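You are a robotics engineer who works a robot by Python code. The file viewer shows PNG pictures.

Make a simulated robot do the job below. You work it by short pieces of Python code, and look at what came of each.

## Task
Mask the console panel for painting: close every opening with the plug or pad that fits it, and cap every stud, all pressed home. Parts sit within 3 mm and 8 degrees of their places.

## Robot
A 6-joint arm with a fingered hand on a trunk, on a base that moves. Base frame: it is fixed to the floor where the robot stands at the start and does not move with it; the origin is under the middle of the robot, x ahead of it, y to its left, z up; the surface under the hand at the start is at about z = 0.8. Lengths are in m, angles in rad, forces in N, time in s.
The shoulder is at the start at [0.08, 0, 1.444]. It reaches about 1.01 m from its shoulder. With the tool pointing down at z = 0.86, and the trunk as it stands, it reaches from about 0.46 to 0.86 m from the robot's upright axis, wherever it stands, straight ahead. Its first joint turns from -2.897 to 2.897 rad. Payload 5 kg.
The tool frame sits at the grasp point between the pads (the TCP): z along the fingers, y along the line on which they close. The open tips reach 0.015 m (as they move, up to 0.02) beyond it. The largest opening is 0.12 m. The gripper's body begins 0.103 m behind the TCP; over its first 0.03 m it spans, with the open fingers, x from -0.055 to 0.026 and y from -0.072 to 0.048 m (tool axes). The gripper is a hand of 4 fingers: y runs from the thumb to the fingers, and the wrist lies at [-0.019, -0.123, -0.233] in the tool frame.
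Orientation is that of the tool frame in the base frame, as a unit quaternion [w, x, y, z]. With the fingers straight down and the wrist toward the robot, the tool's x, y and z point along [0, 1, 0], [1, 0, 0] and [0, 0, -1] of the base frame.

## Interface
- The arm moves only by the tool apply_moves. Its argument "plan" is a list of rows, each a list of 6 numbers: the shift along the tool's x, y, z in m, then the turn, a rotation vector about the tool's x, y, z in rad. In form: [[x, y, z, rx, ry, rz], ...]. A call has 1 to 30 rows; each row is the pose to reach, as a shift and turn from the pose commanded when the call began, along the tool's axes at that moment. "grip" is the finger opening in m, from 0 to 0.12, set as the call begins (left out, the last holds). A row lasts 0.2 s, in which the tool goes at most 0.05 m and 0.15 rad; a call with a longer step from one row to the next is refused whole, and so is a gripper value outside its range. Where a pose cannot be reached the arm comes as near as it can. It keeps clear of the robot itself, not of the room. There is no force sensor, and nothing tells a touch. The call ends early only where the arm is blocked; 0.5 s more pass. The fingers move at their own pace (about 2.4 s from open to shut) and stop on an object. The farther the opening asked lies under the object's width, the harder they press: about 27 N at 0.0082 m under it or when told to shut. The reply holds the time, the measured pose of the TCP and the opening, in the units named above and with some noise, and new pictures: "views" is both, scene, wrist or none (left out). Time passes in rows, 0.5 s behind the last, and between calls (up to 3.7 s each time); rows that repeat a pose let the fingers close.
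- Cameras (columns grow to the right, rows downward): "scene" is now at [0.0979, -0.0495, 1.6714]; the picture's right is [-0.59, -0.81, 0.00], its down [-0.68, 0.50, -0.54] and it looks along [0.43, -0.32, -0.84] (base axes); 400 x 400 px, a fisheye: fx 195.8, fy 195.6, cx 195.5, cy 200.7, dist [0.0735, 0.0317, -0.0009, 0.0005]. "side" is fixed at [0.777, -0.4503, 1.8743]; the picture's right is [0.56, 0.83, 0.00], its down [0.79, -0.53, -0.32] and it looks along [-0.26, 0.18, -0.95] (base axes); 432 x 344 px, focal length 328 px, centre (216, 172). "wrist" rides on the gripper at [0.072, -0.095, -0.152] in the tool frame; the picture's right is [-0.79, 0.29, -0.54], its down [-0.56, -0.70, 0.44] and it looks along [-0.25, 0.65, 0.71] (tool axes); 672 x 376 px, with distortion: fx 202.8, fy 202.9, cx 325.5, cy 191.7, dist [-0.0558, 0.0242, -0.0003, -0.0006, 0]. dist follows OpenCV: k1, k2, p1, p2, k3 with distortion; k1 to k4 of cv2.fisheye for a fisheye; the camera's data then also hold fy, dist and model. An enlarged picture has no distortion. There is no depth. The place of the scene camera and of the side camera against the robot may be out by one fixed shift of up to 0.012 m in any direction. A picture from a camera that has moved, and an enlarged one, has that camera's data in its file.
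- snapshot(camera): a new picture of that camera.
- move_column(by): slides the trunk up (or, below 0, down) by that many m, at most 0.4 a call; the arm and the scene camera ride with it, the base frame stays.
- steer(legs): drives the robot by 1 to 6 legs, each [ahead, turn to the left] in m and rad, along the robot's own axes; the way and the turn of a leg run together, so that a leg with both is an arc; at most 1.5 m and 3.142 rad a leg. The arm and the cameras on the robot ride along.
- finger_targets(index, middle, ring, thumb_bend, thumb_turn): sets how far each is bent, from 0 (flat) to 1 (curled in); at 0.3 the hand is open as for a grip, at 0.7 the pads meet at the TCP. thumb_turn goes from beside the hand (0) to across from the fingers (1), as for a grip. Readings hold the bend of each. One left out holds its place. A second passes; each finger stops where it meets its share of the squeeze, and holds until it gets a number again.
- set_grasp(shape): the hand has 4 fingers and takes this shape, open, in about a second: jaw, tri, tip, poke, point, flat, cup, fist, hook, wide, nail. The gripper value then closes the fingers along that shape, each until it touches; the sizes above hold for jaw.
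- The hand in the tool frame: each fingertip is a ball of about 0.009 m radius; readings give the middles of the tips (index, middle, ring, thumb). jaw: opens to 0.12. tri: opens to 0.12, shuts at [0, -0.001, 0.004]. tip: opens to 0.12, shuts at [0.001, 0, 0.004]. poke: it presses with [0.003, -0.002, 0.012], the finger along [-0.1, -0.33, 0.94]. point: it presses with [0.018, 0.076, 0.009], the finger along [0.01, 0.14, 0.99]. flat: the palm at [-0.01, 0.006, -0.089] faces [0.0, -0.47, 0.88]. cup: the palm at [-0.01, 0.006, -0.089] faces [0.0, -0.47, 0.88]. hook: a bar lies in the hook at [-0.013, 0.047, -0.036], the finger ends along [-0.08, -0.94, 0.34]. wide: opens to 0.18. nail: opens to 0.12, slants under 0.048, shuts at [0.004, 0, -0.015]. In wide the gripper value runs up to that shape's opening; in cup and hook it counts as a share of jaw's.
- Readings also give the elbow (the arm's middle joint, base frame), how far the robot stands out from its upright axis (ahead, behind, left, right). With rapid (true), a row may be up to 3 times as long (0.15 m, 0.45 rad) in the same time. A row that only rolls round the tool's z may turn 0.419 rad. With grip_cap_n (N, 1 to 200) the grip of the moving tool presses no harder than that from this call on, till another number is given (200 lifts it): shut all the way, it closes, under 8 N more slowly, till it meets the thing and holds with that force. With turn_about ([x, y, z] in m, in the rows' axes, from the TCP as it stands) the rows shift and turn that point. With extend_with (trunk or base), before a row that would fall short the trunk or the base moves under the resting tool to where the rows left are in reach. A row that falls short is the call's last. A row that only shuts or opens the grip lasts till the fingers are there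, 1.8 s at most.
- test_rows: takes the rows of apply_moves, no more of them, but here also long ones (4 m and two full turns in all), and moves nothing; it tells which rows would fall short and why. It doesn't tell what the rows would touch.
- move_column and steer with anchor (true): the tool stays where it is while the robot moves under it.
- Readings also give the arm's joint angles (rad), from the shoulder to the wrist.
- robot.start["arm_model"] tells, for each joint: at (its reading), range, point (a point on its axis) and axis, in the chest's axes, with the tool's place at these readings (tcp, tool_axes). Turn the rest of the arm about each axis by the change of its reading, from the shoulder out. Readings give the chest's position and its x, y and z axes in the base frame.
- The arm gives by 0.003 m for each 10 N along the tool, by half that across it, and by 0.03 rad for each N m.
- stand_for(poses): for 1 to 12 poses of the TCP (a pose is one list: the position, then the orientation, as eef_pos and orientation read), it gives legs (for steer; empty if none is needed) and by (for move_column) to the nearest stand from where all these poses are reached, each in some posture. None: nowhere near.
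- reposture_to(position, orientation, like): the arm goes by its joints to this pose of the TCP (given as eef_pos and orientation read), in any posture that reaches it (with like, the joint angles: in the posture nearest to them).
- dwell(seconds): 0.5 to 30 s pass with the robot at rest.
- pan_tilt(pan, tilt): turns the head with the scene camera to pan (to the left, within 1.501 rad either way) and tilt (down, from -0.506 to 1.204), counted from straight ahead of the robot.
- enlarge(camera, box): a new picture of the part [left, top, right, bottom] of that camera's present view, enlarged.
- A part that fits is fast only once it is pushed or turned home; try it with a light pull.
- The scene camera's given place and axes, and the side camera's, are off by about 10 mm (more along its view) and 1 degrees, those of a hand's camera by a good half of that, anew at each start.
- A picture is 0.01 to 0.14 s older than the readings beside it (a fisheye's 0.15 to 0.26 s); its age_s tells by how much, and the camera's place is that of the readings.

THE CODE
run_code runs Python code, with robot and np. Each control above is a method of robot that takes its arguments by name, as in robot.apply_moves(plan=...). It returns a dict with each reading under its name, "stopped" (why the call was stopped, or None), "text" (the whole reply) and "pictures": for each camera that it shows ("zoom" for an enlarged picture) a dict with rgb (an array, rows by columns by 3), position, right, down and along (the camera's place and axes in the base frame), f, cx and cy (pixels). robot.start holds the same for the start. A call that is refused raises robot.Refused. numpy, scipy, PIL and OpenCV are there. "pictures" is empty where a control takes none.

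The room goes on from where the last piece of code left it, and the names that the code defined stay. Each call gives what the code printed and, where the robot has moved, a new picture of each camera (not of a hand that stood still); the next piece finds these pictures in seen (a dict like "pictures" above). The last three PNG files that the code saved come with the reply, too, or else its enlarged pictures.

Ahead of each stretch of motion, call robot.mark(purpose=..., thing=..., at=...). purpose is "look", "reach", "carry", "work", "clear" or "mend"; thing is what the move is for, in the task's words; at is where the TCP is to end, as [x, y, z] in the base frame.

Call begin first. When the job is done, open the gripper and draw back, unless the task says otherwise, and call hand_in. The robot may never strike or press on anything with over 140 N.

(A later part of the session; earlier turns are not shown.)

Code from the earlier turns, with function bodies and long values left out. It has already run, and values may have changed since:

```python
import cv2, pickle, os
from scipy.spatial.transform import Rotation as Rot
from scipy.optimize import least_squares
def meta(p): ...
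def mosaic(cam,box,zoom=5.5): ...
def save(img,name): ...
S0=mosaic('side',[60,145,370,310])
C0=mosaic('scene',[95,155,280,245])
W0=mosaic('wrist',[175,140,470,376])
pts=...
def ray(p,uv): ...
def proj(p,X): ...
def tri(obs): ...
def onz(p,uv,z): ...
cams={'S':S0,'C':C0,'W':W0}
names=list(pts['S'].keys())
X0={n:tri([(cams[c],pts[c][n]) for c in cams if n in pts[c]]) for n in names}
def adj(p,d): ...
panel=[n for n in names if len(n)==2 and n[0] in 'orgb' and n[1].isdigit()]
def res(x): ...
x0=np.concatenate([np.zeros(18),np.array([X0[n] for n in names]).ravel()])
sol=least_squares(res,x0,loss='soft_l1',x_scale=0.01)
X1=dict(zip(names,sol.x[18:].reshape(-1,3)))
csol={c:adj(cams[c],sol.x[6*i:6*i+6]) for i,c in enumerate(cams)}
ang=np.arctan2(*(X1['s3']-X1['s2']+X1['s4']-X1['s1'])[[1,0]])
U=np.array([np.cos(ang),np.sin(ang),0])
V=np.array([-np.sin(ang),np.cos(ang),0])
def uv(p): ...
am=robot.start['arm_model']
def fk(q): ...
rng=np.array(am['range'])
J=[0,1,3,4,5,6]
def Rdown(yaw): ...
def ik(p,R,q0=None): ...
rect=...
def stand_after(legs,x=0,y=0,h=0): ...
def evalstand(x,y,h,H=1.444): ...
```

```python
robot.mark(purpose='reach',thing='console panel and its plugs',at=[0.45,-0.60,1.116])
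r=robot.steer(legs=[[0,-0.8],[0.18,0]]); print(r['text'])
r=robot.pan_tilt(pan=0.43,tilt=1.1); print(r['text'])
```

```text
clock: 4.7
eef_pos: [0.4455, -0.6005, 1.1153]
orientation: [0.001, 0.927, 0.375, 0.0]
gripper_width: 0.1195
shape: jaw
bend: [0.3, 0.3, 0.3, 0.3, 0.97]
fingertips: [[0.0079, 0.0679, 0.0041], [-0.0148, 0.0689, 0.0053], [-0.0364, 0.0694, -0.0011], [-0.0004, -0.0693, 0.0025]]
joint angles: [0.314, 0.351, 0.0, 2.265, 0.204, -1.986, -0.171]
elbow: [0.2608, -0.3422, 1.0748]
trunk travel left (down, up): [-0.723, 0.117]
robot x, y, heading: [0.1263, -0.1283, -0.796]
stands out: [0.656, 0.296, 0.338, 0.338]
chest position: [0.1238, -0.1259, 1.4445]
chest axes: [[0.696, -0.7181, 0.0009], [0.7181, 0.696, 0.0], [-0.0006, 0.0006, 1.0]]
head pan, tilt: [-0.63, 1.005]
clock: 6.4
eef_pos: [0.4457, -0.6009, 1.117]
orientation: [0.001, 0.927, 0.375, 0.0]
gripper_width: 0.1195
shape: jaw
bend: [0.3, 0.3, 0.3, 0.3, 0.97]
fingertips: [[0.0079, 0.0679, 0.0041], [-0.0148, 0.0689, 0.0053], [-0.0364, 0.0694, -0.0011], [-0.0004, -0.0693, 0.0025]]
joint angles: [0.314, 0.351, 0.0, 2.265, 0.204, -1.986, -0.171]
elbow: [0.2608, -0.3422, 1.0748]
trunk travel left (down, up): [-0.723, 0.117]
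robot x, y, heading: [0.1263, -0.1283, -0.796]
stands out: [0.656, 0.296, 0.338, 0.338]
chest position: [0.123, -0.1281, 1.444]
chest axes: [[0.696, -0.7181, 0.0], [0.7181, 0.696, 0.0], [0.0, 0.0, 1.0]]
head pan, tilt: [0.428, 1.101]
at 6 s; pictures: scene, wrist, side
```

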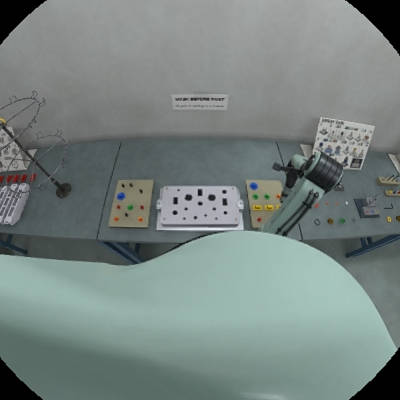

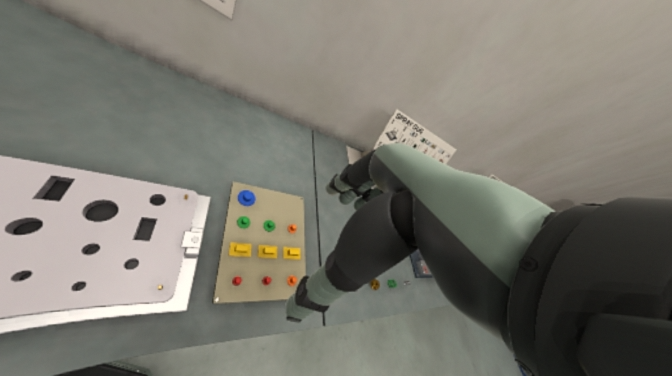

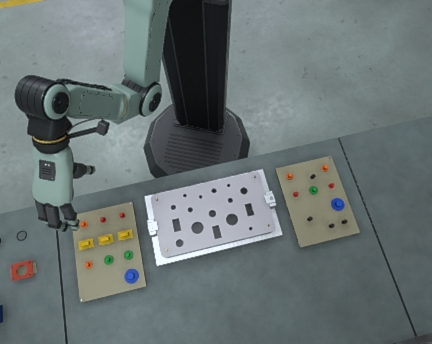

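```python
import time
t=time.time()
W1=mosaic('wrist',[0,150,320,320]); save(W1,'W1.png'); print(meta(W1),time.time()-t)
C1=mosaic('scene',[100,170,295,240]); save(C1,'C1.png'); print(meta(C1),time.time()-t)
S1=mosaic('side',[10,130,130,240]); save(S1,'S1.png')
for i in range(3):
    q=robot.snapshot(camera='wrist'); print(q['text'],meta(q['pictures']['wrist']))
```

```text
{'position': array([ 0.4316, -0.4819,  1.2685]), 'right': array([-0.3667, -0.7561,  0.542 ]), 'down': array([-0.8895,  0.1141, -0.4426]), 'along': array([ 0.2728, -0.6443, -0.7144]), 'rgb': (933, 1717, 3), 'f': 1074.1, 'cx': np.float64(1742.3268850902182), 'cy': np.float64(231.18379187722255), 'cam': 'wrist'} 6.59295916557312
{'position': array([ 0.2147, -0.1765,  1.6637]), 'right': array([-0.3644, -0.9313,  0.    ]), 'down': array([-0.8302,  0.3248, -0.453 ]), 'along': array([ 0.4219, -0.165 , -0.8915]), 'rgb': (404, 1048, 3), 'f': 974.1, 'cx': np.float64(511.8999999999999), 'cy': np.float64(169.8435950627528), 'cam': 'scene'} 8.535959243774414
taken {'position': array([ 0.4316, -0.4819,  1.2685]), 'right': array([-0.3667, -0.7561,  0.542 ]), 'down': array([-0.8895,  0.1141, -0.4426]), 'along': array([ 0.2728, -0.6443, -0.7144]), 'f': 202.8, 'cx': 325.5, 'cy': 191.7, 'fy': 202.9, 'dist': array([-0.0558,  0.0242, -0.0003, -0.0006,  0.    ]), 'model': 'radial', 'age_s': 0.049, 'rgb': (376, 672, 3)}
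taken {'position': array([ 0.4316, -0.4819,  1.2685]), 'right': array([-0.3667, -0.7561,  0.542 ]), 'down': array([-0.8895,  0.1141, -0.4426]), 'along': array([ 0.2728, -0.6443, -0.7144]), 'f': 202.8, 'cx': 325.5, 'cy': 191.7, 'fy': 202.9, 'dist': array([-0.0558,  0.0242, -0.0003, -0.0006,  0.    ]), 'model': 'radial', 'age_s': 0.049, 'rgb': (376, 672, 3)}
taken {'position': array([ 0.4316, -0.4819,  1.2685]), 'right': array([-0.3667, -0.7561,  0.542 ]), 'down': array([-0.8895,  0.1141, -0.4426]), 'along': array([ 0.2728, -0.6443, -0.7144]), 'f': 202.8, 'cx': 325.5, 'cy': 191.7, 'fy': 202.9, 'dist': array([-0.0558,  0.0242, -0.0003, -0.0006,  0.    ]), 'model': 'radial', 'age_s': 0.049, 'rgb': (376, 672, 3)}
at 6 s; pictures: W1.png, C1.png, S1.png
```

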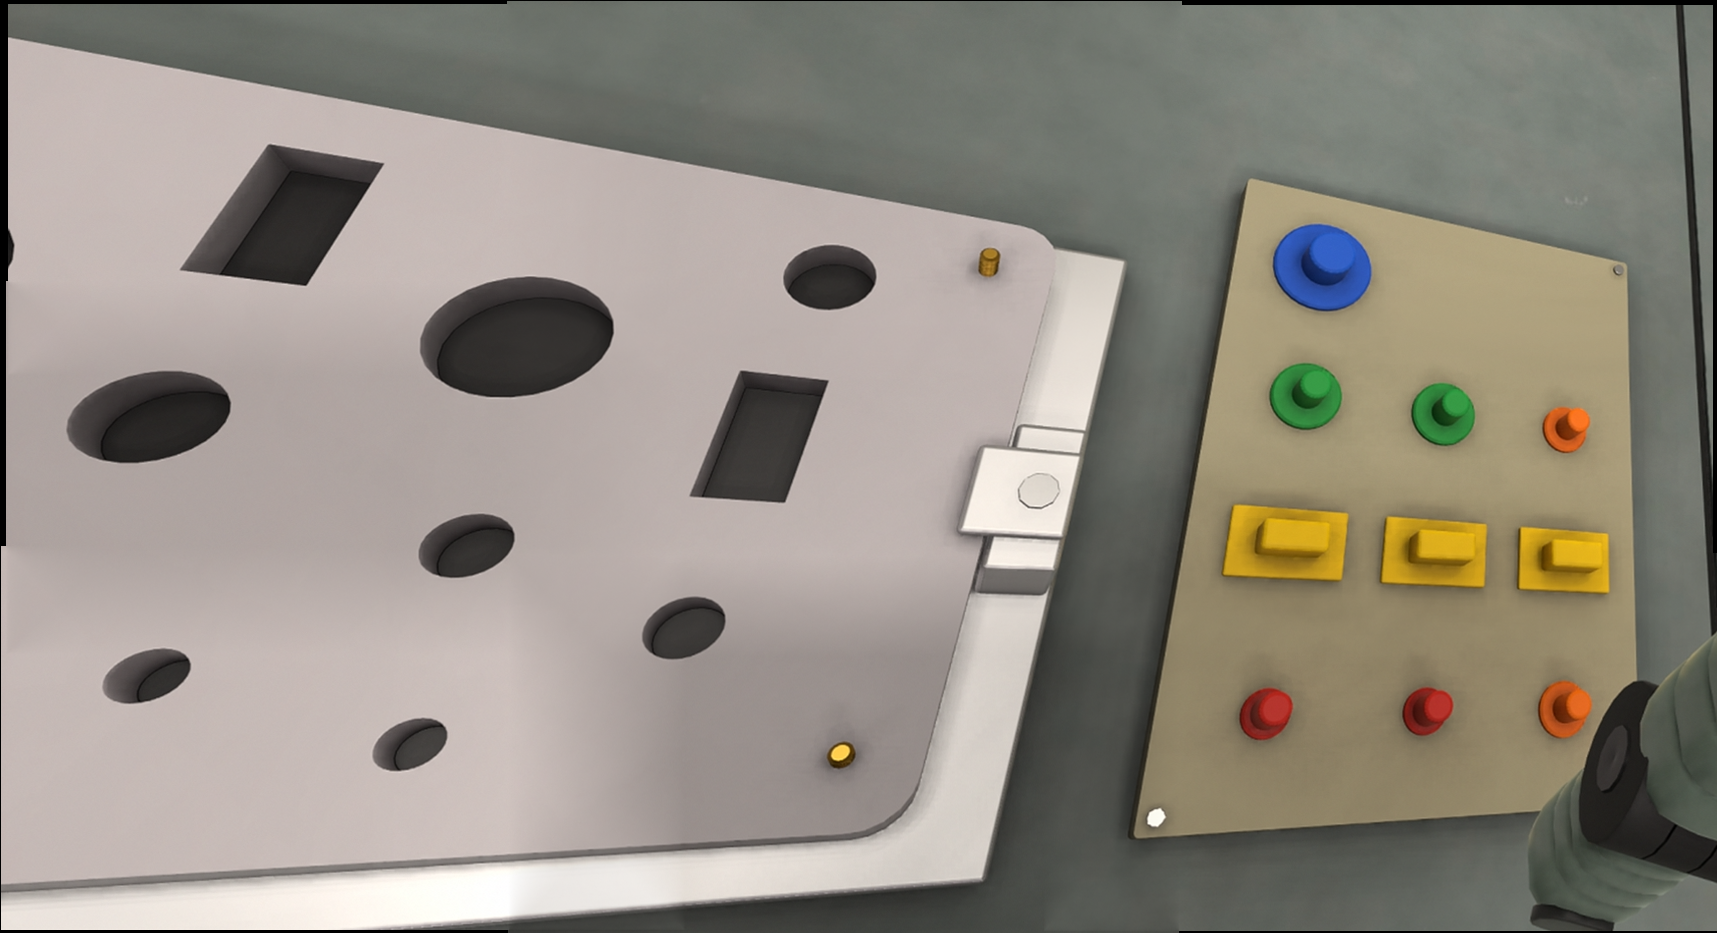

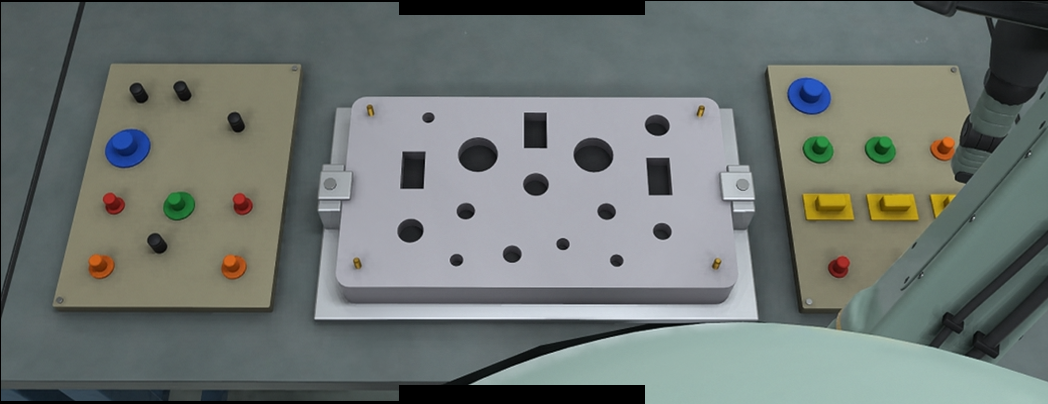

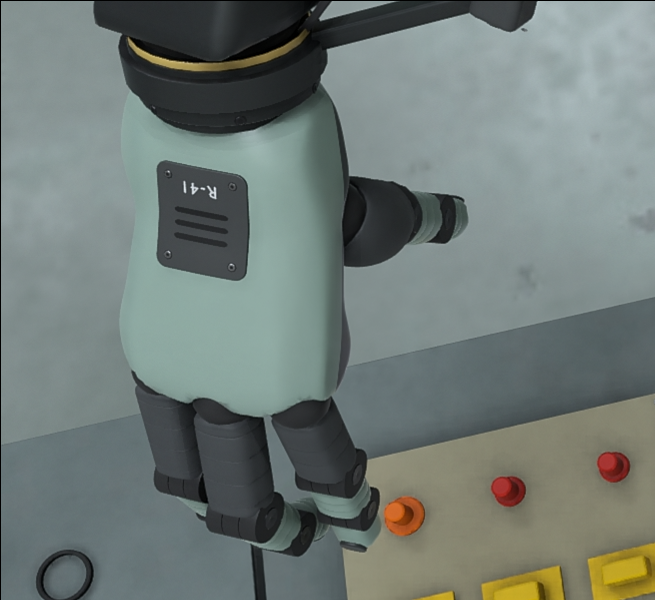

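```python
lib=r'''
from scipy.ndimage import map_coordinates, gaussian_filter
def axes_of(p):
    A=np.stack([p['right'],p['down'],p['along']],1); U_,_,Vt=np.linalg.svd(A); return U_@Vt
def cam_adj(p,*ds):
    A=axes_of(p); c=np.array(p['position'],float)
    for d in ds:
        c=c+A@d[:3]; A=A@Rot.from_rotvec(d[3:6]).as_matrix()
    q=dict(p); q['position']=c; q['right'],q['down'],q['along']=A.T; return q
def rays(p,uv_):
    uv_=np.atleast_2d(uv_)
    return p['along']+np.outer((uv_[:,0]-p['cx'])/p['f'],p['right'])+np.outer((uv_[:,1]-p['cy'])/p['f'],p['down'])
def hit(pr,c,D):
    # entry distance t (inf if none) of rays c+tD with a primitive in the object frame
    z0,z1=pr[-2:]; Dz=np.where(np.abs(D[:,2])<1e-9,1e-9,D[:,2])
    ta=(z0-c[2])/Dz; tb=(z1-c[2])/Dz; lo=np.minimum(ta,tb); hi=np.maximum(ta,tb)
    if pr[0]=='cyl':
        a=D[:,0]**2+D[:,1]**2+1e-15; b=c[0]*D[:,0]+c[1]*D[:,1]; cc=c[0]**2+c[1]**2-pr[1]**2; disc=b*b-a*cc
        s=np.sqrt(np.maximum(disc,0)); lo=np.maximum(lo,(-b-s)/a); hi=np.minimum(hi,(-b+s)/a); ok=(disc>0)&(hi>lo)
    else:
        for k in (0,1):
            Dk=np.where(np.abs(D[:,k])<1e-9,1e-9,D[:,k]); ta=(-pr[1+k]-c[k])/Dk; tb=(pr[1+k]-c[k])/Dk
            lo=np.maximum(lo,np.minimum(ta,tb)); hi=np.minimum(hi,np.maximum(ta,tb))
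        ok=hi>lo
    return np.where(ok,lo,np.inf)
def local_pts(prims,desc):
    # desc rows: prim index, ax, ay, zfrac
    S=np.array([[p[1],p[1] if p[0]=='cyl' else p[2],p[-2],p[-1]] for p in prims])[desc[:,0].astype(int)]
    return np.stack([desc[:,1]*S[:,0],desc[:,2]*S[:,1],S[:,2]+(S[:,3]-S[:,2])*desc[:,3]],1)
def contour(cam,prims,R,t,hole=False,n=48,interior=True):
    c=R.T@(cam['position']-t); D=[];T=[]
    for i,p in enumerate(prims):
        if p[0]=='cyl':
            ph=np.linspace(0,2*np.pi,n,endpoint=False)
            for zf in ([1] if hole else [1,0]):
                for a in ph: D.append([i,np.cos(a),np.sin(a),zf]); T.append([-np.sin(a),np.cos(a),0])
            if not hole:
                d=np.hypot(c[0],c[1])
                if d>p[1]*1.5:
                    a0=np.arctan2(c[1],c[0]); da=np.arccos(p[1]/d)
                    for a in (a0+da,a0-da):
                        for zf in np.linspace(.15,.85,max(1,int((p[-1]-p[-2])/0.0015))): D.append([i,np.cos(a),np.sin(a),zf]); T.append([0,0,1])
        else:
            for zf in ([1] if hole else [1,0]):
                for s in np.linspace(-.8,.8,n//4):
                    for g in (-1,1):
                        D.append([i,s,g,zf]);T.append([1,0,0]);D.append([i,g,s,zf]);T.append([0,1,0])
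    D=np.array(D,float);T=np.array(T,float); L=local_pts(prims,D); Xw=L@R.T+t
    if ((Xw-cam['position'])@cam['along']).min()<0.03: return None
    px=proj(cam,Xw); tg=proj(cam,Xw+1e-4*T@R.T)-px; tg/=np.linalg.norm(tg,axis=1,keepdims=True)+1e-12
    nr=np.stack([tg[:,1],-tg[:,0]],1)
    Lc=L.copy(); Lc[:,:2]*=0.9
    nr*=np.where(np.sum(nr*(px-proj(cam,Lc@R.T+t)),1)>=0,1,-1)[:,None]
    if hole: return D,px,nr,np.ones(len(D),bool)
    def first(uv_): 
        Dd=rays(cam,uv_)@R; return np.array([hit(p,c,Dd) for p in prims])
    ho=first(px+0.6*nr); sil=~np.isfinite(ho).any(0)
    keep=sil.copy()
    if interior:
        depth=(Xw-cam['position'])@cam['along']; vis=first(px).min(0)>depth-3e-4
        keep|=vis&(D[:,3]==1)&(D[:,0]==len(prims)-1)
    return D[keep],px[keep],nr[keep],sil[keep]
def prep(p):
    if 'g' not in p: p['g']=gaussian_filter(p['rgb'].astype(np.float32),(0.7,0.7,0))
    return p['g']
def samp(p,xy):
    g=prep(p); sh=xy.shape[:-1]; c=[xy[...,1].ravel()-0.5,xy[...,0].ravel()-0.5]
    return np.stack([map_coordinates(g[...,k],c,order=1,mode='constant') for k in range(3)],-1).reshape(sh+(3,))
def colour_is(c,cls):
    r_,g_,b_=[c[...,k] for k in range(3)]; s=r_+g_+b_+1e-6
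    if cls=='r': return (r_/s>0.58)&(g_<0.4*r_)&(s>45)
    if cls=='o': return (r_/s>0.52)&(g_>0.22*r_)&(g_<0.65*r_)&(s>70)
    if cls=='g': return (g_/s>0.46)&(s>45)
    if cls=='b': return (b_/s>0.48)&(s>55)
    if cls in 'ys': return (b_<0.45*g_)&(g_>0.55*r_)&(r_>g_*0.95)&(s>60)
    if cls=='k': return (s<240)&(s>3)
def find_edges(p,px,nr,sil,cls,w,hole=False):
    s=np.arange(-w-3,w+3.01,0.5); P=samp(p,px[:,None,:]+s[None,:,None]*nr[:,None,:])
    G=np.linalg.norm(P[:,2:]-P[:,:-2],axis=2); sc=s[1:-1]
    I=np.arange(len(sc)); ins=P[:,np.clip(I+1-5,0,len(s)-1)]; out=P[:,np.clip(I+1+5,0,len(s)-1)]
    if hole:
        so=out.sum(2); ok=(so>300)&(ins.sum(2)<0.85*so)&(np.ptp(out,axis=2)<0.2*out.max(2))&(out[...,0]>=out[...,1]-3)
    else:
        so=out.sum(2)
        oks=colour_is(ins,cls)&~colour_is(out,cls)&(so>150)
        oki=colour_is(ins,cls)&colour_is(out,cls)&(ins.sum(2)>so+6)
        ok=np.where(sil[:,None],oks,oki)
    ok&=(np.abs(sc)<=w)[None]&(P.sum(2).min(1)>3)[:,None]
    ok[:,1:-1]&=(G[:,1:-1]>=G[:,2:])&(G[:,1:-1]>=G[:,:-2])
    score=np.where(ok,G*np.exp(-0.5*(sc/(w*1.2))**2),0); k=np.clip(score.argmax(1),1,len(sc)-2); ii=np.arange(len(px))
    good=score[ii,k]>np.where(sil,7,3)
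    a,b,c=G[ii,k-1],G[ii,k],G[ii,k+1]; off=np.clip(0.5*(a-c)/np.minimum(a-2*b+c,-1e-6),-1,1)*0.5
    return px+(sc[k]+off)[:,None]*nr,good
'''
open('lib1.py','w').write(lib); exec(lib)
# model parameters
PAR=dict(zp=0.8234,zt=0.7845,ang=ang,tf=0.002,
 hr=0.0063,ho=0.0088,hg=0.0125,hb=0.020,ha=0.0205,hw=0.011,
 fr=0.0095,fo=0.012,fg=0.0158,fb=0.0235,fa=0.024,fw=0.0145,
 kr=0.006,ko=0.006,kg=0.007,kb=0.0105,ka=0.014,kw=0.006,kh=0.0165,
 sr=0.003,sh=0.0125,cr=0.006,ch=0.0195)
OBJ={}
for n in panel: OBJ[n]=('hole',n[0])
for n in rect: OBJ[n]=('hole','y')
for n in ['s1','s2','s3','s4']: OBJ[n]=('stud','s')
for n in ['oA1','oA2','rA1','rA2','gA','bA','bB','gB1','gB2','oB1','oB2','rB1','rB2']: OBJ[n]=('plug',n[0])
for n in ['y1','y2','y3']: OBJ[n]=('plug','y'); X1[n]=X1[n+'t']
for n in ['k1','k2','k3','k4']: OBJ[n]=('cap','k'); X1[n]=X1[n+'t']
for n in OBJ:
    PAR[n+'.x'],PAR[n+'.y']=X1[n][:2]
    if OBJ[n][1]=='y': PAR[n+'.a']=0.0 if OBJ[n][0]=='hole' else np.pi/2
def part_prims(c,P):
    if c=='k': return [('cyl',P['cr'],0,P['ch'])]
    if c=='y': return [('box',P['fa'],P['fw'],0,P['tf']),('box',P['ka'],P['kw'],P['tf'],P['kh'])]
    return [('cyl',P['f'+c],0,P['tf']),('cyl',P['k'+c],P['tf'],P['kh'])]
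def Rz(a): c,s=np.cos(a),np.sin(a); return np.array([[c,-s,0],[s,c,0],[0,0,1.]])
def geom(n,P):
    k,c=OBJ[n]; R=Rz(P['ang']*0+ang+P.get(n+'.a',0)); t=np.array([P[n+'.x'],P[n+'.y'],P['zp'] if k in('hole','stud') else P['zt']])
    if k=='hole': pr=[('box',P['ha'],P['hw'],-0.01,0)] if c=='y' else [('cyl',P['h'+c],-0.01,0)]
    elif k=='stud': pr=[('cyl',P['sr'],0,P['sh'])]
    else: pr=part_prims(c,P)
    return pr,R,t
VIEWS={'S0':S0,'C0':C0,'W0':W0,'W1':W1,'C1':C1}
def to_camframe(p,d):
    A=axes_of(p); return np.concatenate([A.T@d[:3],A.T@d[3:]])
CAM={'side':to_camframe(S0,sol.x[0:6]),'scene':to_camframe(C0,sol.x[6:12]),'wrist':to_camframe(W0,sol.x[12:18])}
DV={k:np.zeros(6) for k in VIEWS}
def vcam(k): return cam_adj(VIEWS[k],CAM[VIEWS[k]['cam']],DV[k])
def overlay(k,name,objs=None,pts_=None,scale=1,box=None):
    cam=vcam(k); img=cam['rgb'].copy()
    for n in (objs or OBJ):
        pr,R,t=geom(n,PAR); ct=contour(cam,pr,R,t,hole=OBJ[n][0]=='hole')
        if ct is None: continue
        for q in ct[1]:
            if abs(q).max()<1e4: cv2.circle(img,(int(q[0]),int(q[1])),1,(0,255,255),-1)
    if box: img=img[box[1]:box[3],box[0]:box[2]]
    save(img,name)
overlay('W1','ov1.png'); overlay('C1','ov2.png'); overlay('S0','ov3.png')
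```

```text
at 6 s; pictures: ov1.png, ov2.png, ov3.png
```

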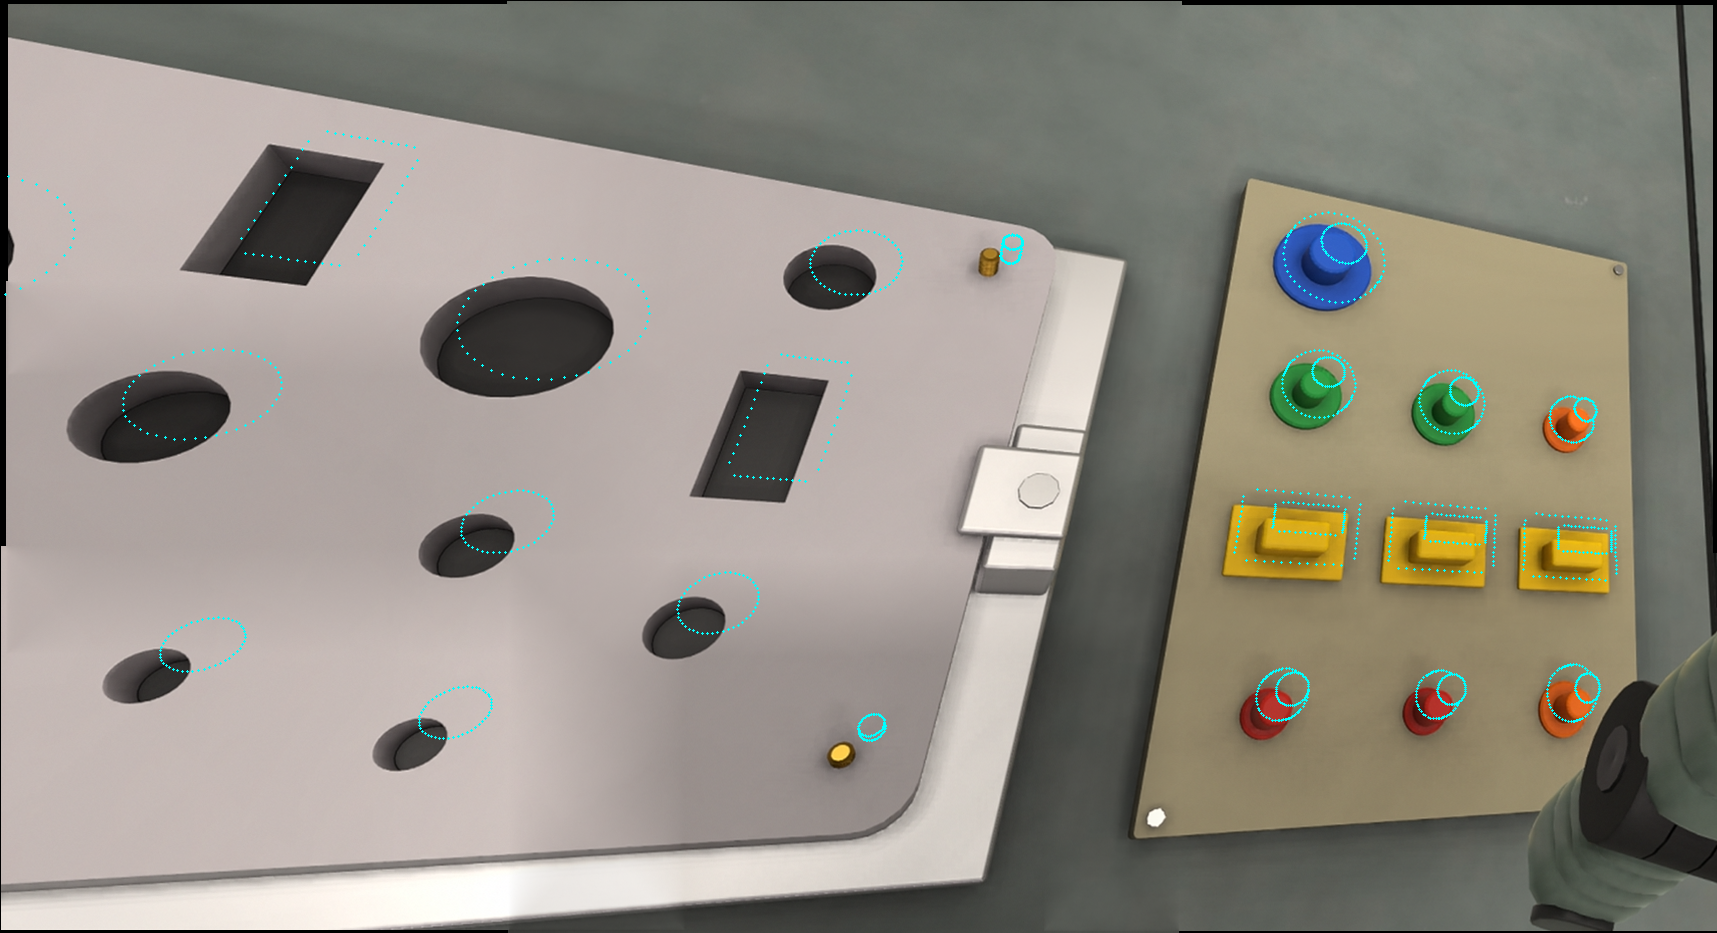

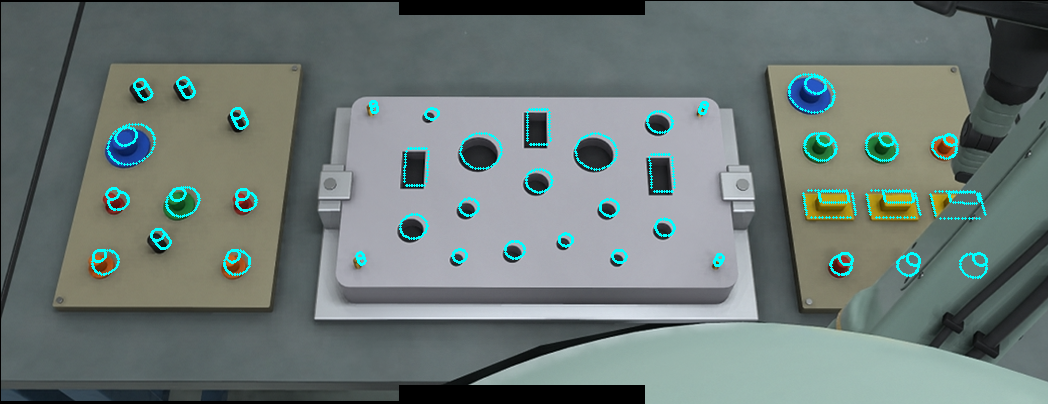

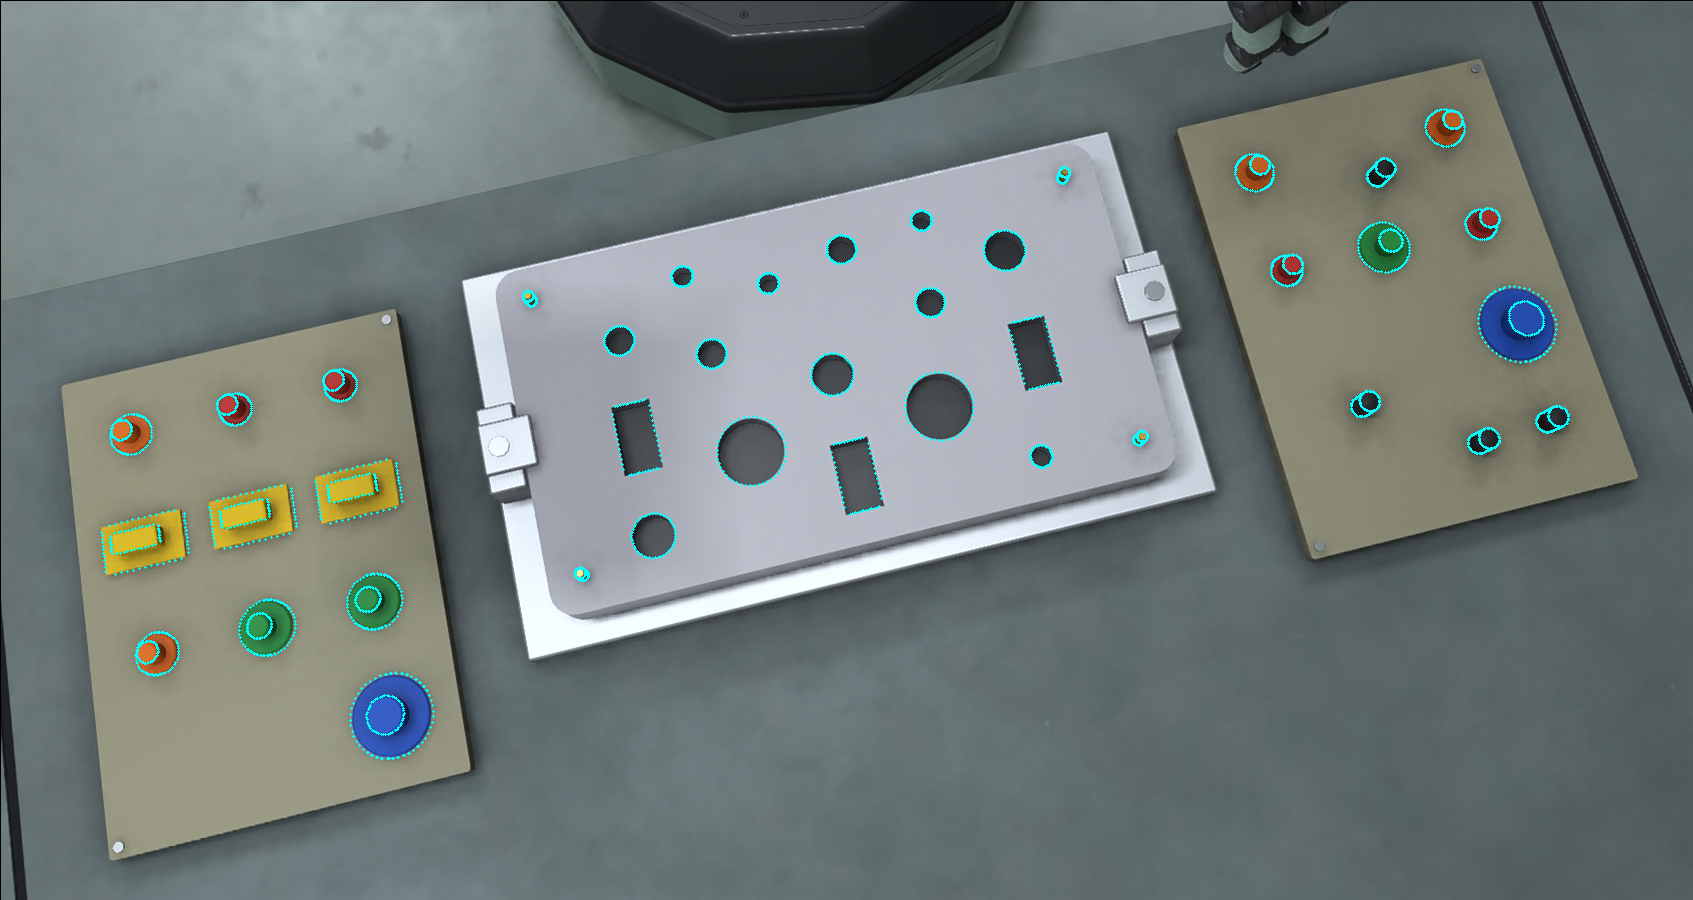

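```python
lib=r'''
GONE={}   # view -> set of objects not to use
def measure(cam,objs,w,n=48,P=None):
    P=P or PAR; out=[]
    for nme in objs:
        pr,R,t=geom(nme,P); hole=OBJ[nme][0]=='hole'
        d=t-cam['position']
        if d@cam['along']<0.06: continue
        c=proj(cam,t); H,W=cam['rgb'].shape[:2]
        if not(-150<c[0]<W+150 and -150<c[1]<H+150): continue
        ct=contour(cam,pr,R,t,hole=hole,n=n)
        if ct is None: continue
        D,px,nr,sil=ct
        e,good=find_edges(cam,px,nr,sil,OBJ[nme][1],w,hole)
        if good.sum()>=max(6,0.25*sil.sum()): out.append((nme,D[good],e[good],nr[good],np.where(sil[good],1,0.3)))
    return out
def block_res(cam,m,P):
    pr,R,t=geom(m[0],P); return np.sum((proj(cam,local_pts(pr,m[1])@R.T+t)-m[2])*m[3],1)
def deps(n):
    k,c=OBJ[n]; d=[n+'.x',n+'.y']+([n+'.a'] if c=='y' else [])
    if k=='hole': d+=['zp']+(['ha','hw'] if c=='y' else ['h'+c])
    elif k=='stud': d+=['zp','sr','sh']
    elif k=='cap': d+=['zt','cr','ch']
    else: d+=['zt','tf','kh']+(['fa','fw','ka','kw'] if c=='y' else ['f'+c,'k'+c])
    return d
SIGCAM={'side':[.012,.012,.016,.015,.015,.015],'scene':[.012,.012,.016,.015,.015,.015],'wrist':[.004,.004,.006,.008,.008,.008]}
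SIGDV={'side':[1e-5]*6,'scene':[.002]*3+[.003]*3,'wrist':[.0005]*3+[.0015]*3}
EXTRA=[]
def BA(ws=(4,3,2),views=None,verbose=True,sig=0.8):
    views=views or list(VIEWS)
    keys=[k for k in PAR if k!='ang']; idx={k:i for i,k in enumerate(keys)}; N=len(keys)
    for c in CAM: idx[c]=N; N+=6
    for v in views: idx['v'+v]=N; N+=6
    for w in ws:
        M={v:measure(vcam(v),[o for o in OBJ if o not in GONE.get(v,())],w) for v in views}
        for it in range(3):
            Hm=np.zeros((N,N)); g=np.zeros(N); st={}
            for v in views:
                cn=VIEWS[v]['cam']; cam=vcam(v); e=1e-6
                cs=[cam_adj(VIEWS[v],CAM[cn]+e*np.eye(6)[j],DV[v]) for j in range(6)]+[cam_adj(VIEWS[v],CAM[cn],DV[v]+e*np.eye(6)[j]) for j in range(6)]
                rr=[]
                for m in M[v]:
                    pr,R,t=geom(m[0],PAR); Xw=local_pts(pr,m[1])@R.T+t
                    f=lambda c_: np.sum((proj(c_,Xw)-m[2])*m[3],1)
                    r0=f(cam); cols=[(f(c_)-r0)/e for c_ in cs]; ii=list(range(idx[cn],idx[cn]+6))+list(range(idx['v'+v],idx['v'+v]+6))
                    for k in deps(m[0]):
                        P=dict(PAR); P[k]+=e; cols.append((block_res(cam,m,P)-r0)/e); ii.append(idx[k])
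                    Jm=np.array(cols).T; wt=m[4]**2/(1+(r0/(w*0.3))**2)/sig**2*0.3
                    Hm[np.ix_(ii,ii)]+=Jm.T@(Jm*wt[:,None]); g[ii]+=Jm.T@(r0*wt); rr.append(r0[m[4]==1])
                st[v]=(len(M[v]),round(float(np.median(np.abs(np.concatenate(rr)))),2) if rr else None)
                i=idx['v'+v]; s=np.array(VIEWS[v].get('sig',SIGDV[cn])); Hm[i:i+6,i:i+6]+=np.diag(1/s**2); g[i:i+6]+=DV[v]/s**2
            for c in CAM:
                i=idx[c]; s=np.array(SIGCAM[c]); Hm[i:i+6,i:i+6]+=np.diag(1/s**2); g[i:i+6]+=CAM[c]/s**2
            for (cn,fun) in EXTRA:
                r0=fun(CAM[cn]); Jm=np.array([(fun(CAM[cn]+1e-6*np.eye(6)[j])-r0)/1e-6 for j in range(6)]).T; i=idx[cn]
                Hm[i:i+6,i:i+6]+=Jm.T@Jm; g[i:i+6]+=Jm.T@r0
            Hm+=np.eye(N)/0.05**2
            dx=-np.linalg.solve(Hm,g)
            for k in keys: PAR[k]+=dx[idx[k]]
            for c in CAM: CAM[c]=CAM[c]+dx[idx[c]:idx[c]+6]
            for v in views: DV[v]=DV[v]+dx[idx['v'+v]:idx['v'+v]+6]
    C=np.linalg.inv(Hm); sd=np.sqrt(np.diag(C))
    if verbose:
        print(st)
        print({k:round(PAR[k]*1000,2) for k in keys if '.' not in k})
        print('sd mm zp,x,y',sd[[idx['zp'],idx['g2.x'],idx['g2.y']]]*1000)
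        for c in CAM: print(c,CAM[c]*1000,sd[idx[c]:idx[c]+6]*1000)
        for v in views: print(v,DV[v]*1000)
def pos(n): return geom(n,PAR)[2]
def pnp_init(v,d):
    def f(x):
        cam=cam_adj(VIEWS[v],CAM[VIEWS[v]['cam']],x)
        return np.concatenate([np.concatenate([proj(cam,pos(n))-q for n,q in d.items()]),x/0.02])
    DV[v]=least_squares(f,np.zeros(6),x_scale=0.01).x
'''
open('lib2.py','w').write(lib); exec(lib)
pnp_init('W1',dict(g3=(829,277),b1=(517,336),o1=(684,628),o2=(467,545),r1=(410,744),r2=(147,676),g2=(150,417),bB=(1321,268),gB2=(1443,414),oB2=(1564,710),rB1=(1265,715)))
pnp_init('C1',dict(g3=(657,125),b1=(593,155),o1=(662,231),r4=(428,118),g1=(410,230),bA=(127,149),oA2=(100,267),bB=(809,96)))
t=time.time(); BA(ws=(5,4,3,2,2)); print(time.time()-t)
overlay('W1','ov1.png'); overlay('W0','ov2.png',box=[0,0,1000,800])
for n in OBJ: print(n,uv(pos(n))*1000, np.degrees(PAR.get(n+'.a',0)))
```

```text
{'S0': (27, 0.22), 'C0': (38, 0.16), 'W0': (27, 0.16), 'W1': (21, 0.18), 'C1': (38, 0.16)}
{'zp': np.float64(838.34), 'zt': np.float64(800.79), 'tf': np.float64(0.07), 'hr': np.float64(6.03), 'ho': np.float64(8.5), 'hg': np.float64(12.01), 'hb': np.float64(18.98), 'ha': np.float64(20.08), 'hw': np.float64(11.06), 'fr': np.float64(9.17), 'fo': np.float64(11.79), 'fg': np.float64(15.33), 'fb': np.float64(22.33), 'fa': np.float64(22.85), 'fw': np.float64(13.94), 'kr': np.float64(5.96), 'ko': np.float64(5.89), 'kg': np.float64(6.53), 'kb': np.float64(10.38), 'ka': np.float64(11.45), 'kw': np.float64(5.26), 'kh': np.float64(16.38), 'sr': np.float64(2.93), 'sh': np.float64(12.33), 'cr': np.float64(6.4), 'ch': np.float64(18.3)}
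sd mm zp,x,y [5.3336 3.6073 2.8801]
side [ 1.3359  9.7847 14.2721 -0.0587  4.5402 12.653 ] [3.6168 4.2338 5.3262 1.4352 1.5392 3.7417]
scene [-5.4235  2.7338 12.7333 25.6209 -4.3527 -6.3559] [2.0569 2.9737 4.0812 2.285  2.9407 3.9304]
wrist [-2.2223 -1.0701 -9.9474 -3.5393 14.865  -3.5179] [2.836  2.9454 4.0632 2.4614 2.1068 2.9404]
S0 [ 0.  0.  0. -0.  0.  0.]
C0 [-0.9811  1.0609 -0.1667  0.5502 -0.0413 -1.3289]
W0 [ 0.0726 -0.0225 -0.2318 -0.1062  0.6799 -0.6506]
W1 [-0.1063  0.0059  0.1621 -0.0182 -0.1573  0.527 ]
C1 [ 0.8309 -0.9808  0.3643  0.4746 -0.1328  1.0747]
7.642149209976196
o1 [ 643.8368 -220.5446  838.3411] 0.0
r1 [ 614.8562 -177.2721  838.3411] 0.0
r2 [ 631.128  -129.0531  838.3411] 0.0
o2 [ 664.1097 -170.4084  838.3411] 0.0
o3 [621.248  -82.8377 838.3411] 0.0
r3 [615.4822 -32.5252 838.3411] 0.0
o4 [664.6511 -39.7621 838.3411] 0.0
g1 [644.7904  10.5378 838.3411] 0.0
g2 [ 692.4904 -105.1709  838.3411] 0.0
g3 [ 757.2291 -223.9935  838.3411] 0.0
b1 [ 724.3871 -160.5811  838.3411] 0.0
b2 [724.8598 -50.0898 838.3411] 0.0
r4 [766.2192  -0.9592 838.3411] 0.0
p1 [ 701.0545 -221.7729  838.3411] -0.1800547292496022
p2 [ 751.7397 -105.439   838.3411] -0.23275571656669358
p3 [707.9471  11.2267 838.3411] -0.3288679955744671
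s1 [ 608.6084 -265.5713  838.3411] 0.0
s2 [609.8261  55.8007 838.3411] 0.0
s3 [770.6243  55.0245 838.3411] 0.0
s4 [ 769.2426 -266.2495  838.3411] 0.0
oA1 [624.2853 179.3601 800.7916] 0.0
oA2 [624.7119 303.9786 800.7916] 0.0
rA1 [688.4876 179.0862 800.7916] 0.0
rA2 [688.974  303.6732 800.7916] 0.0
gA [688.8503 241.4734 800.7916] 0.0
bA [753.4077 303.5602 800.7916] 0.0
bB [ 814.9835 -390.0049  800.7916] 0.0
gB1 [ 750.733  -389.7332  800.7916] 0.0
gB2 [ 750.5143 -452.0315  800.7916] 0.0
oB1 [ 750.2246 -514.1989  800.7916] 0.0
oB2 [ 621.6769 -513.8399  800.7916] 0.0
rB1 [ 622.1129 -389.2575  800.7916] 0.0
rB2 [ 621.8978 -451.513   800.7916] 0.0
y1 [ 686.8884 -390.0011  800.7916] 89.83728214714698
y2 [ 686.6551 -452.4364  800.7916] 89.82512179620416
y3 [ 686.3529 -514.8806  800.7916] 89.82707011686689
k1 [645.0305 252.2628 800.7916] 0.0
k2 [778.4175 195.7773 800.7916] 0.0
k3 [815.7995 256.0463 800.7916] 0.0
k4 [813.5558 300.3335 800.7916] 0.0
at 6 s; pictures: ov1.png, ov2.png
```

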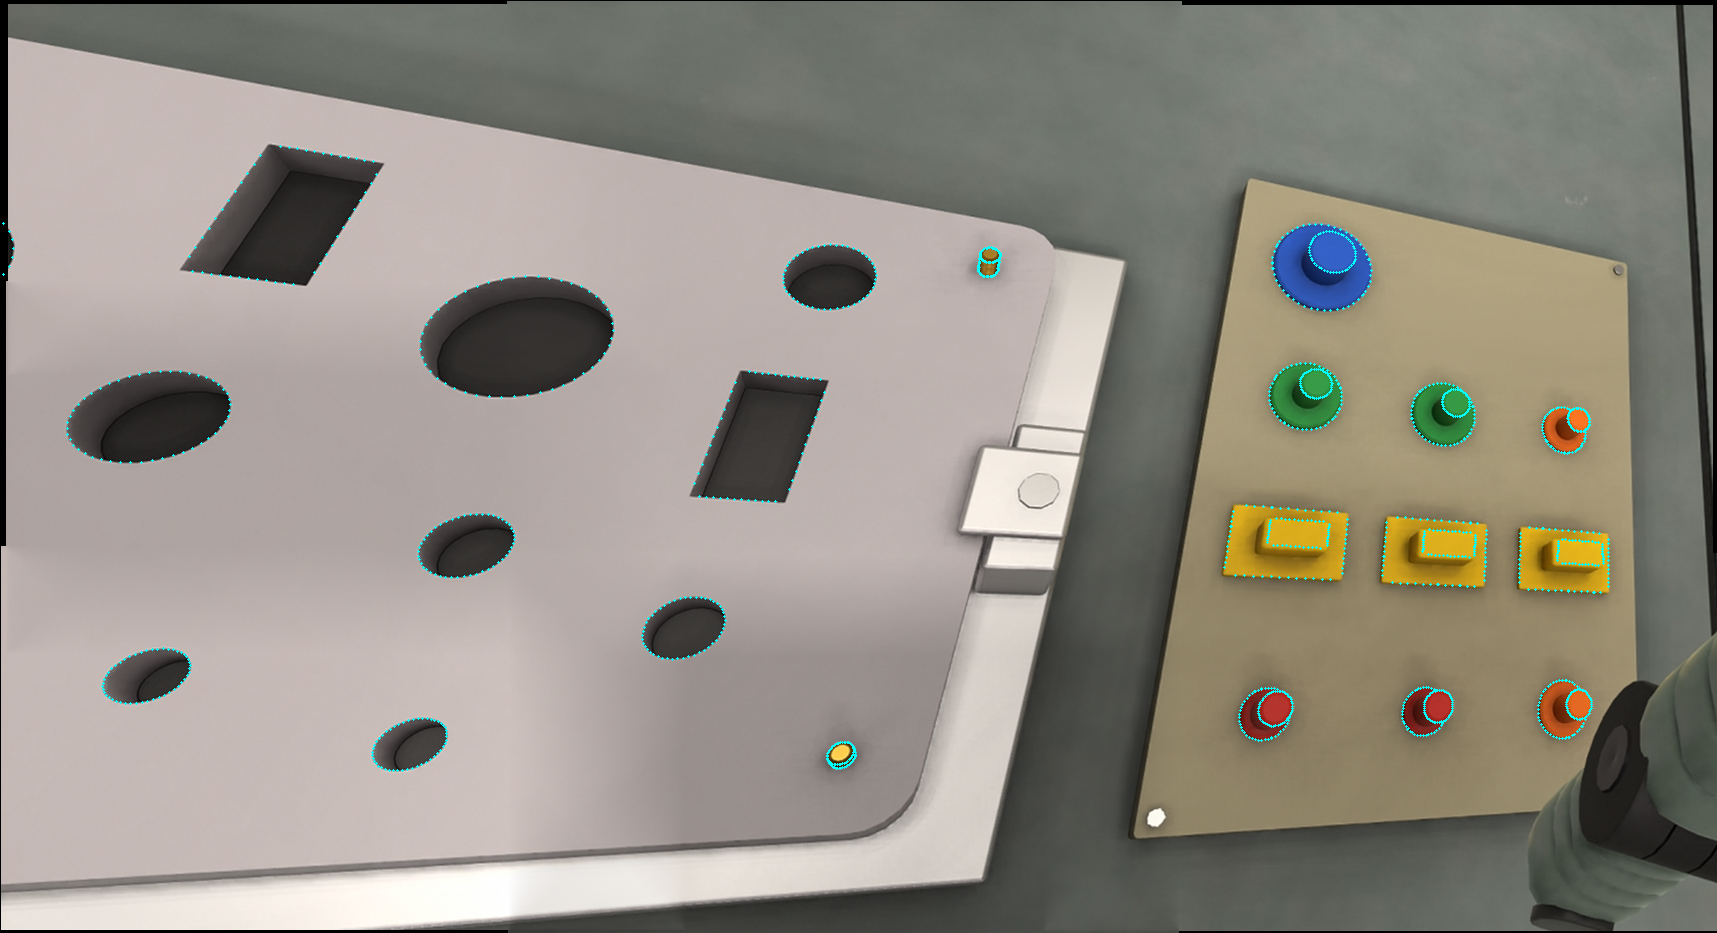

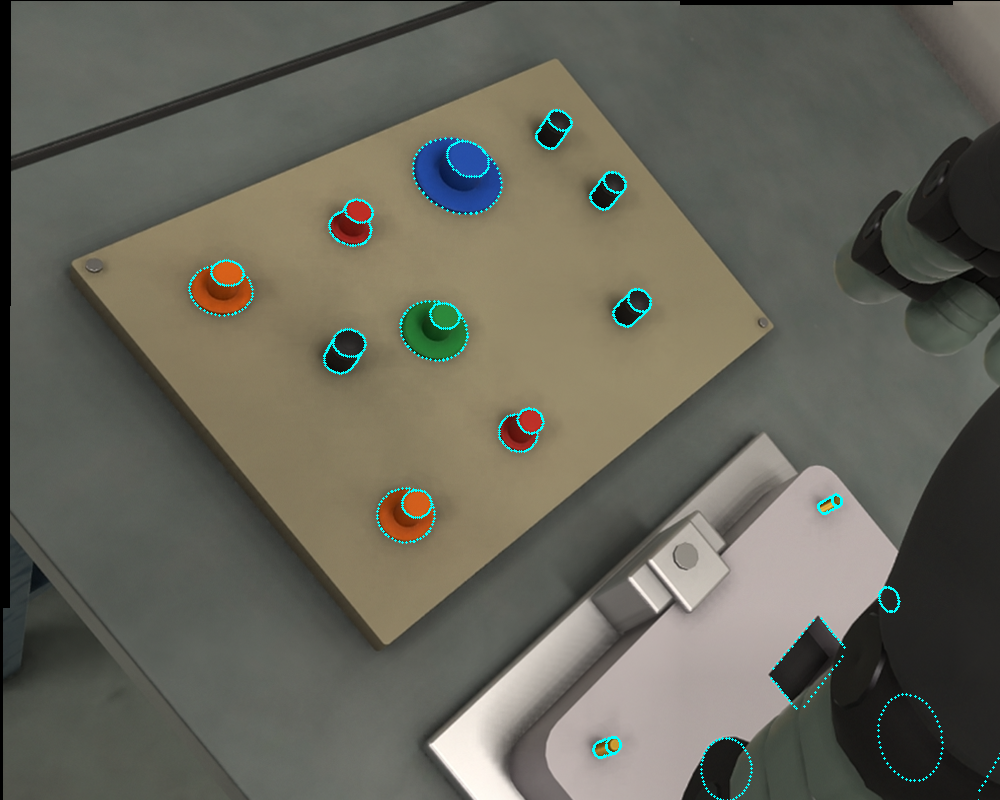

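```python
def q2R(q): return Rot.from_quat([q[1],q[2],q[3],q[0]]).as_matrix()
st0=robot.start
print([repr(st0[k]) for k in ['eef_pos','orientation','fingertips']])
R0=q2R(st0['orientation']); p0=np.array(st0['eef_pos'])
print('cam in tool',R0.T@(W0['position']-p0), R0.T@axes_of(W0))
R1=q2R(r['orientation']); p1=np.array(r['eef_pos'])
print('cam in tool',R1.T@(W1['position']-p1), R1.T@axes_of(W1))
F0=mosaic('wrist',[270,150,400,330],zoom=6); 
def draw_tips(cam,p,R,tips,img=None,rad=0.009,col=(255,0,0)):
    img=cam['rgb'].copy() if img is None else img
    for tp in tips:
        X=p+R@np.array(tp); d=X-cam['position']; L=np.linalg.norm(d); d/=L
        a=np.cross(d,[0,0,1.]); a/=np.linalg.norm(a); b=np.cross(d,a)
        ph=np.linspace(0,2*np.pi,60); P=X+rad*(np.outer(np.cos(ph),a)+np.outer(np.sin(ph),b))
        for q in proj(cam,P): cv2.circle(img,(int(q[0]),int(q[1])),1,col,-1)
    return img
img=draw_tips(F0,p1,R1,r['fingertips']); img=draw_tips(cam_adj(F0,CAM['wrist']),p1,R1,r['fingertips'],img,col=(0,255,255))
save(img,'ov1.png')
img=draw_tips(cam_adj(S1,CAM['side']),p1,R1,r['fingertips'],col=(0,255,255)); save(cv2.resize(img,None,fx=2,fy=2),'ov2.png')
```

```text
['[0.5653, -0.0987, 1.1161]', '[0.0, 0.707, 0.707, -0.001]', '[[0.0079, 0.0679, 0.0041], [-0.0148, 0.0689, 0.0053], [-0.0364, 0.0694, -0.0011], [-0.0004, -0.0693, 0.0025]]']
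cam in tool [ 0.0732 -0.0957 -0.1519] [[-0.7915 -0.5575 -0.2504]
 [ 0.286  -0.7     0.6544]
 [-0.5401  0.4463  0.7135]]
cam in tool [ 0.0725 -0.0951 -0.1517] [[-0.7897 -0.5596 -0.2514]
 [ 0.2895 -0.7012  0.6515]
 [-0.5409  0.4417  0.7158]]
at 6 s; pictures: ov1.png, ov2.png
```

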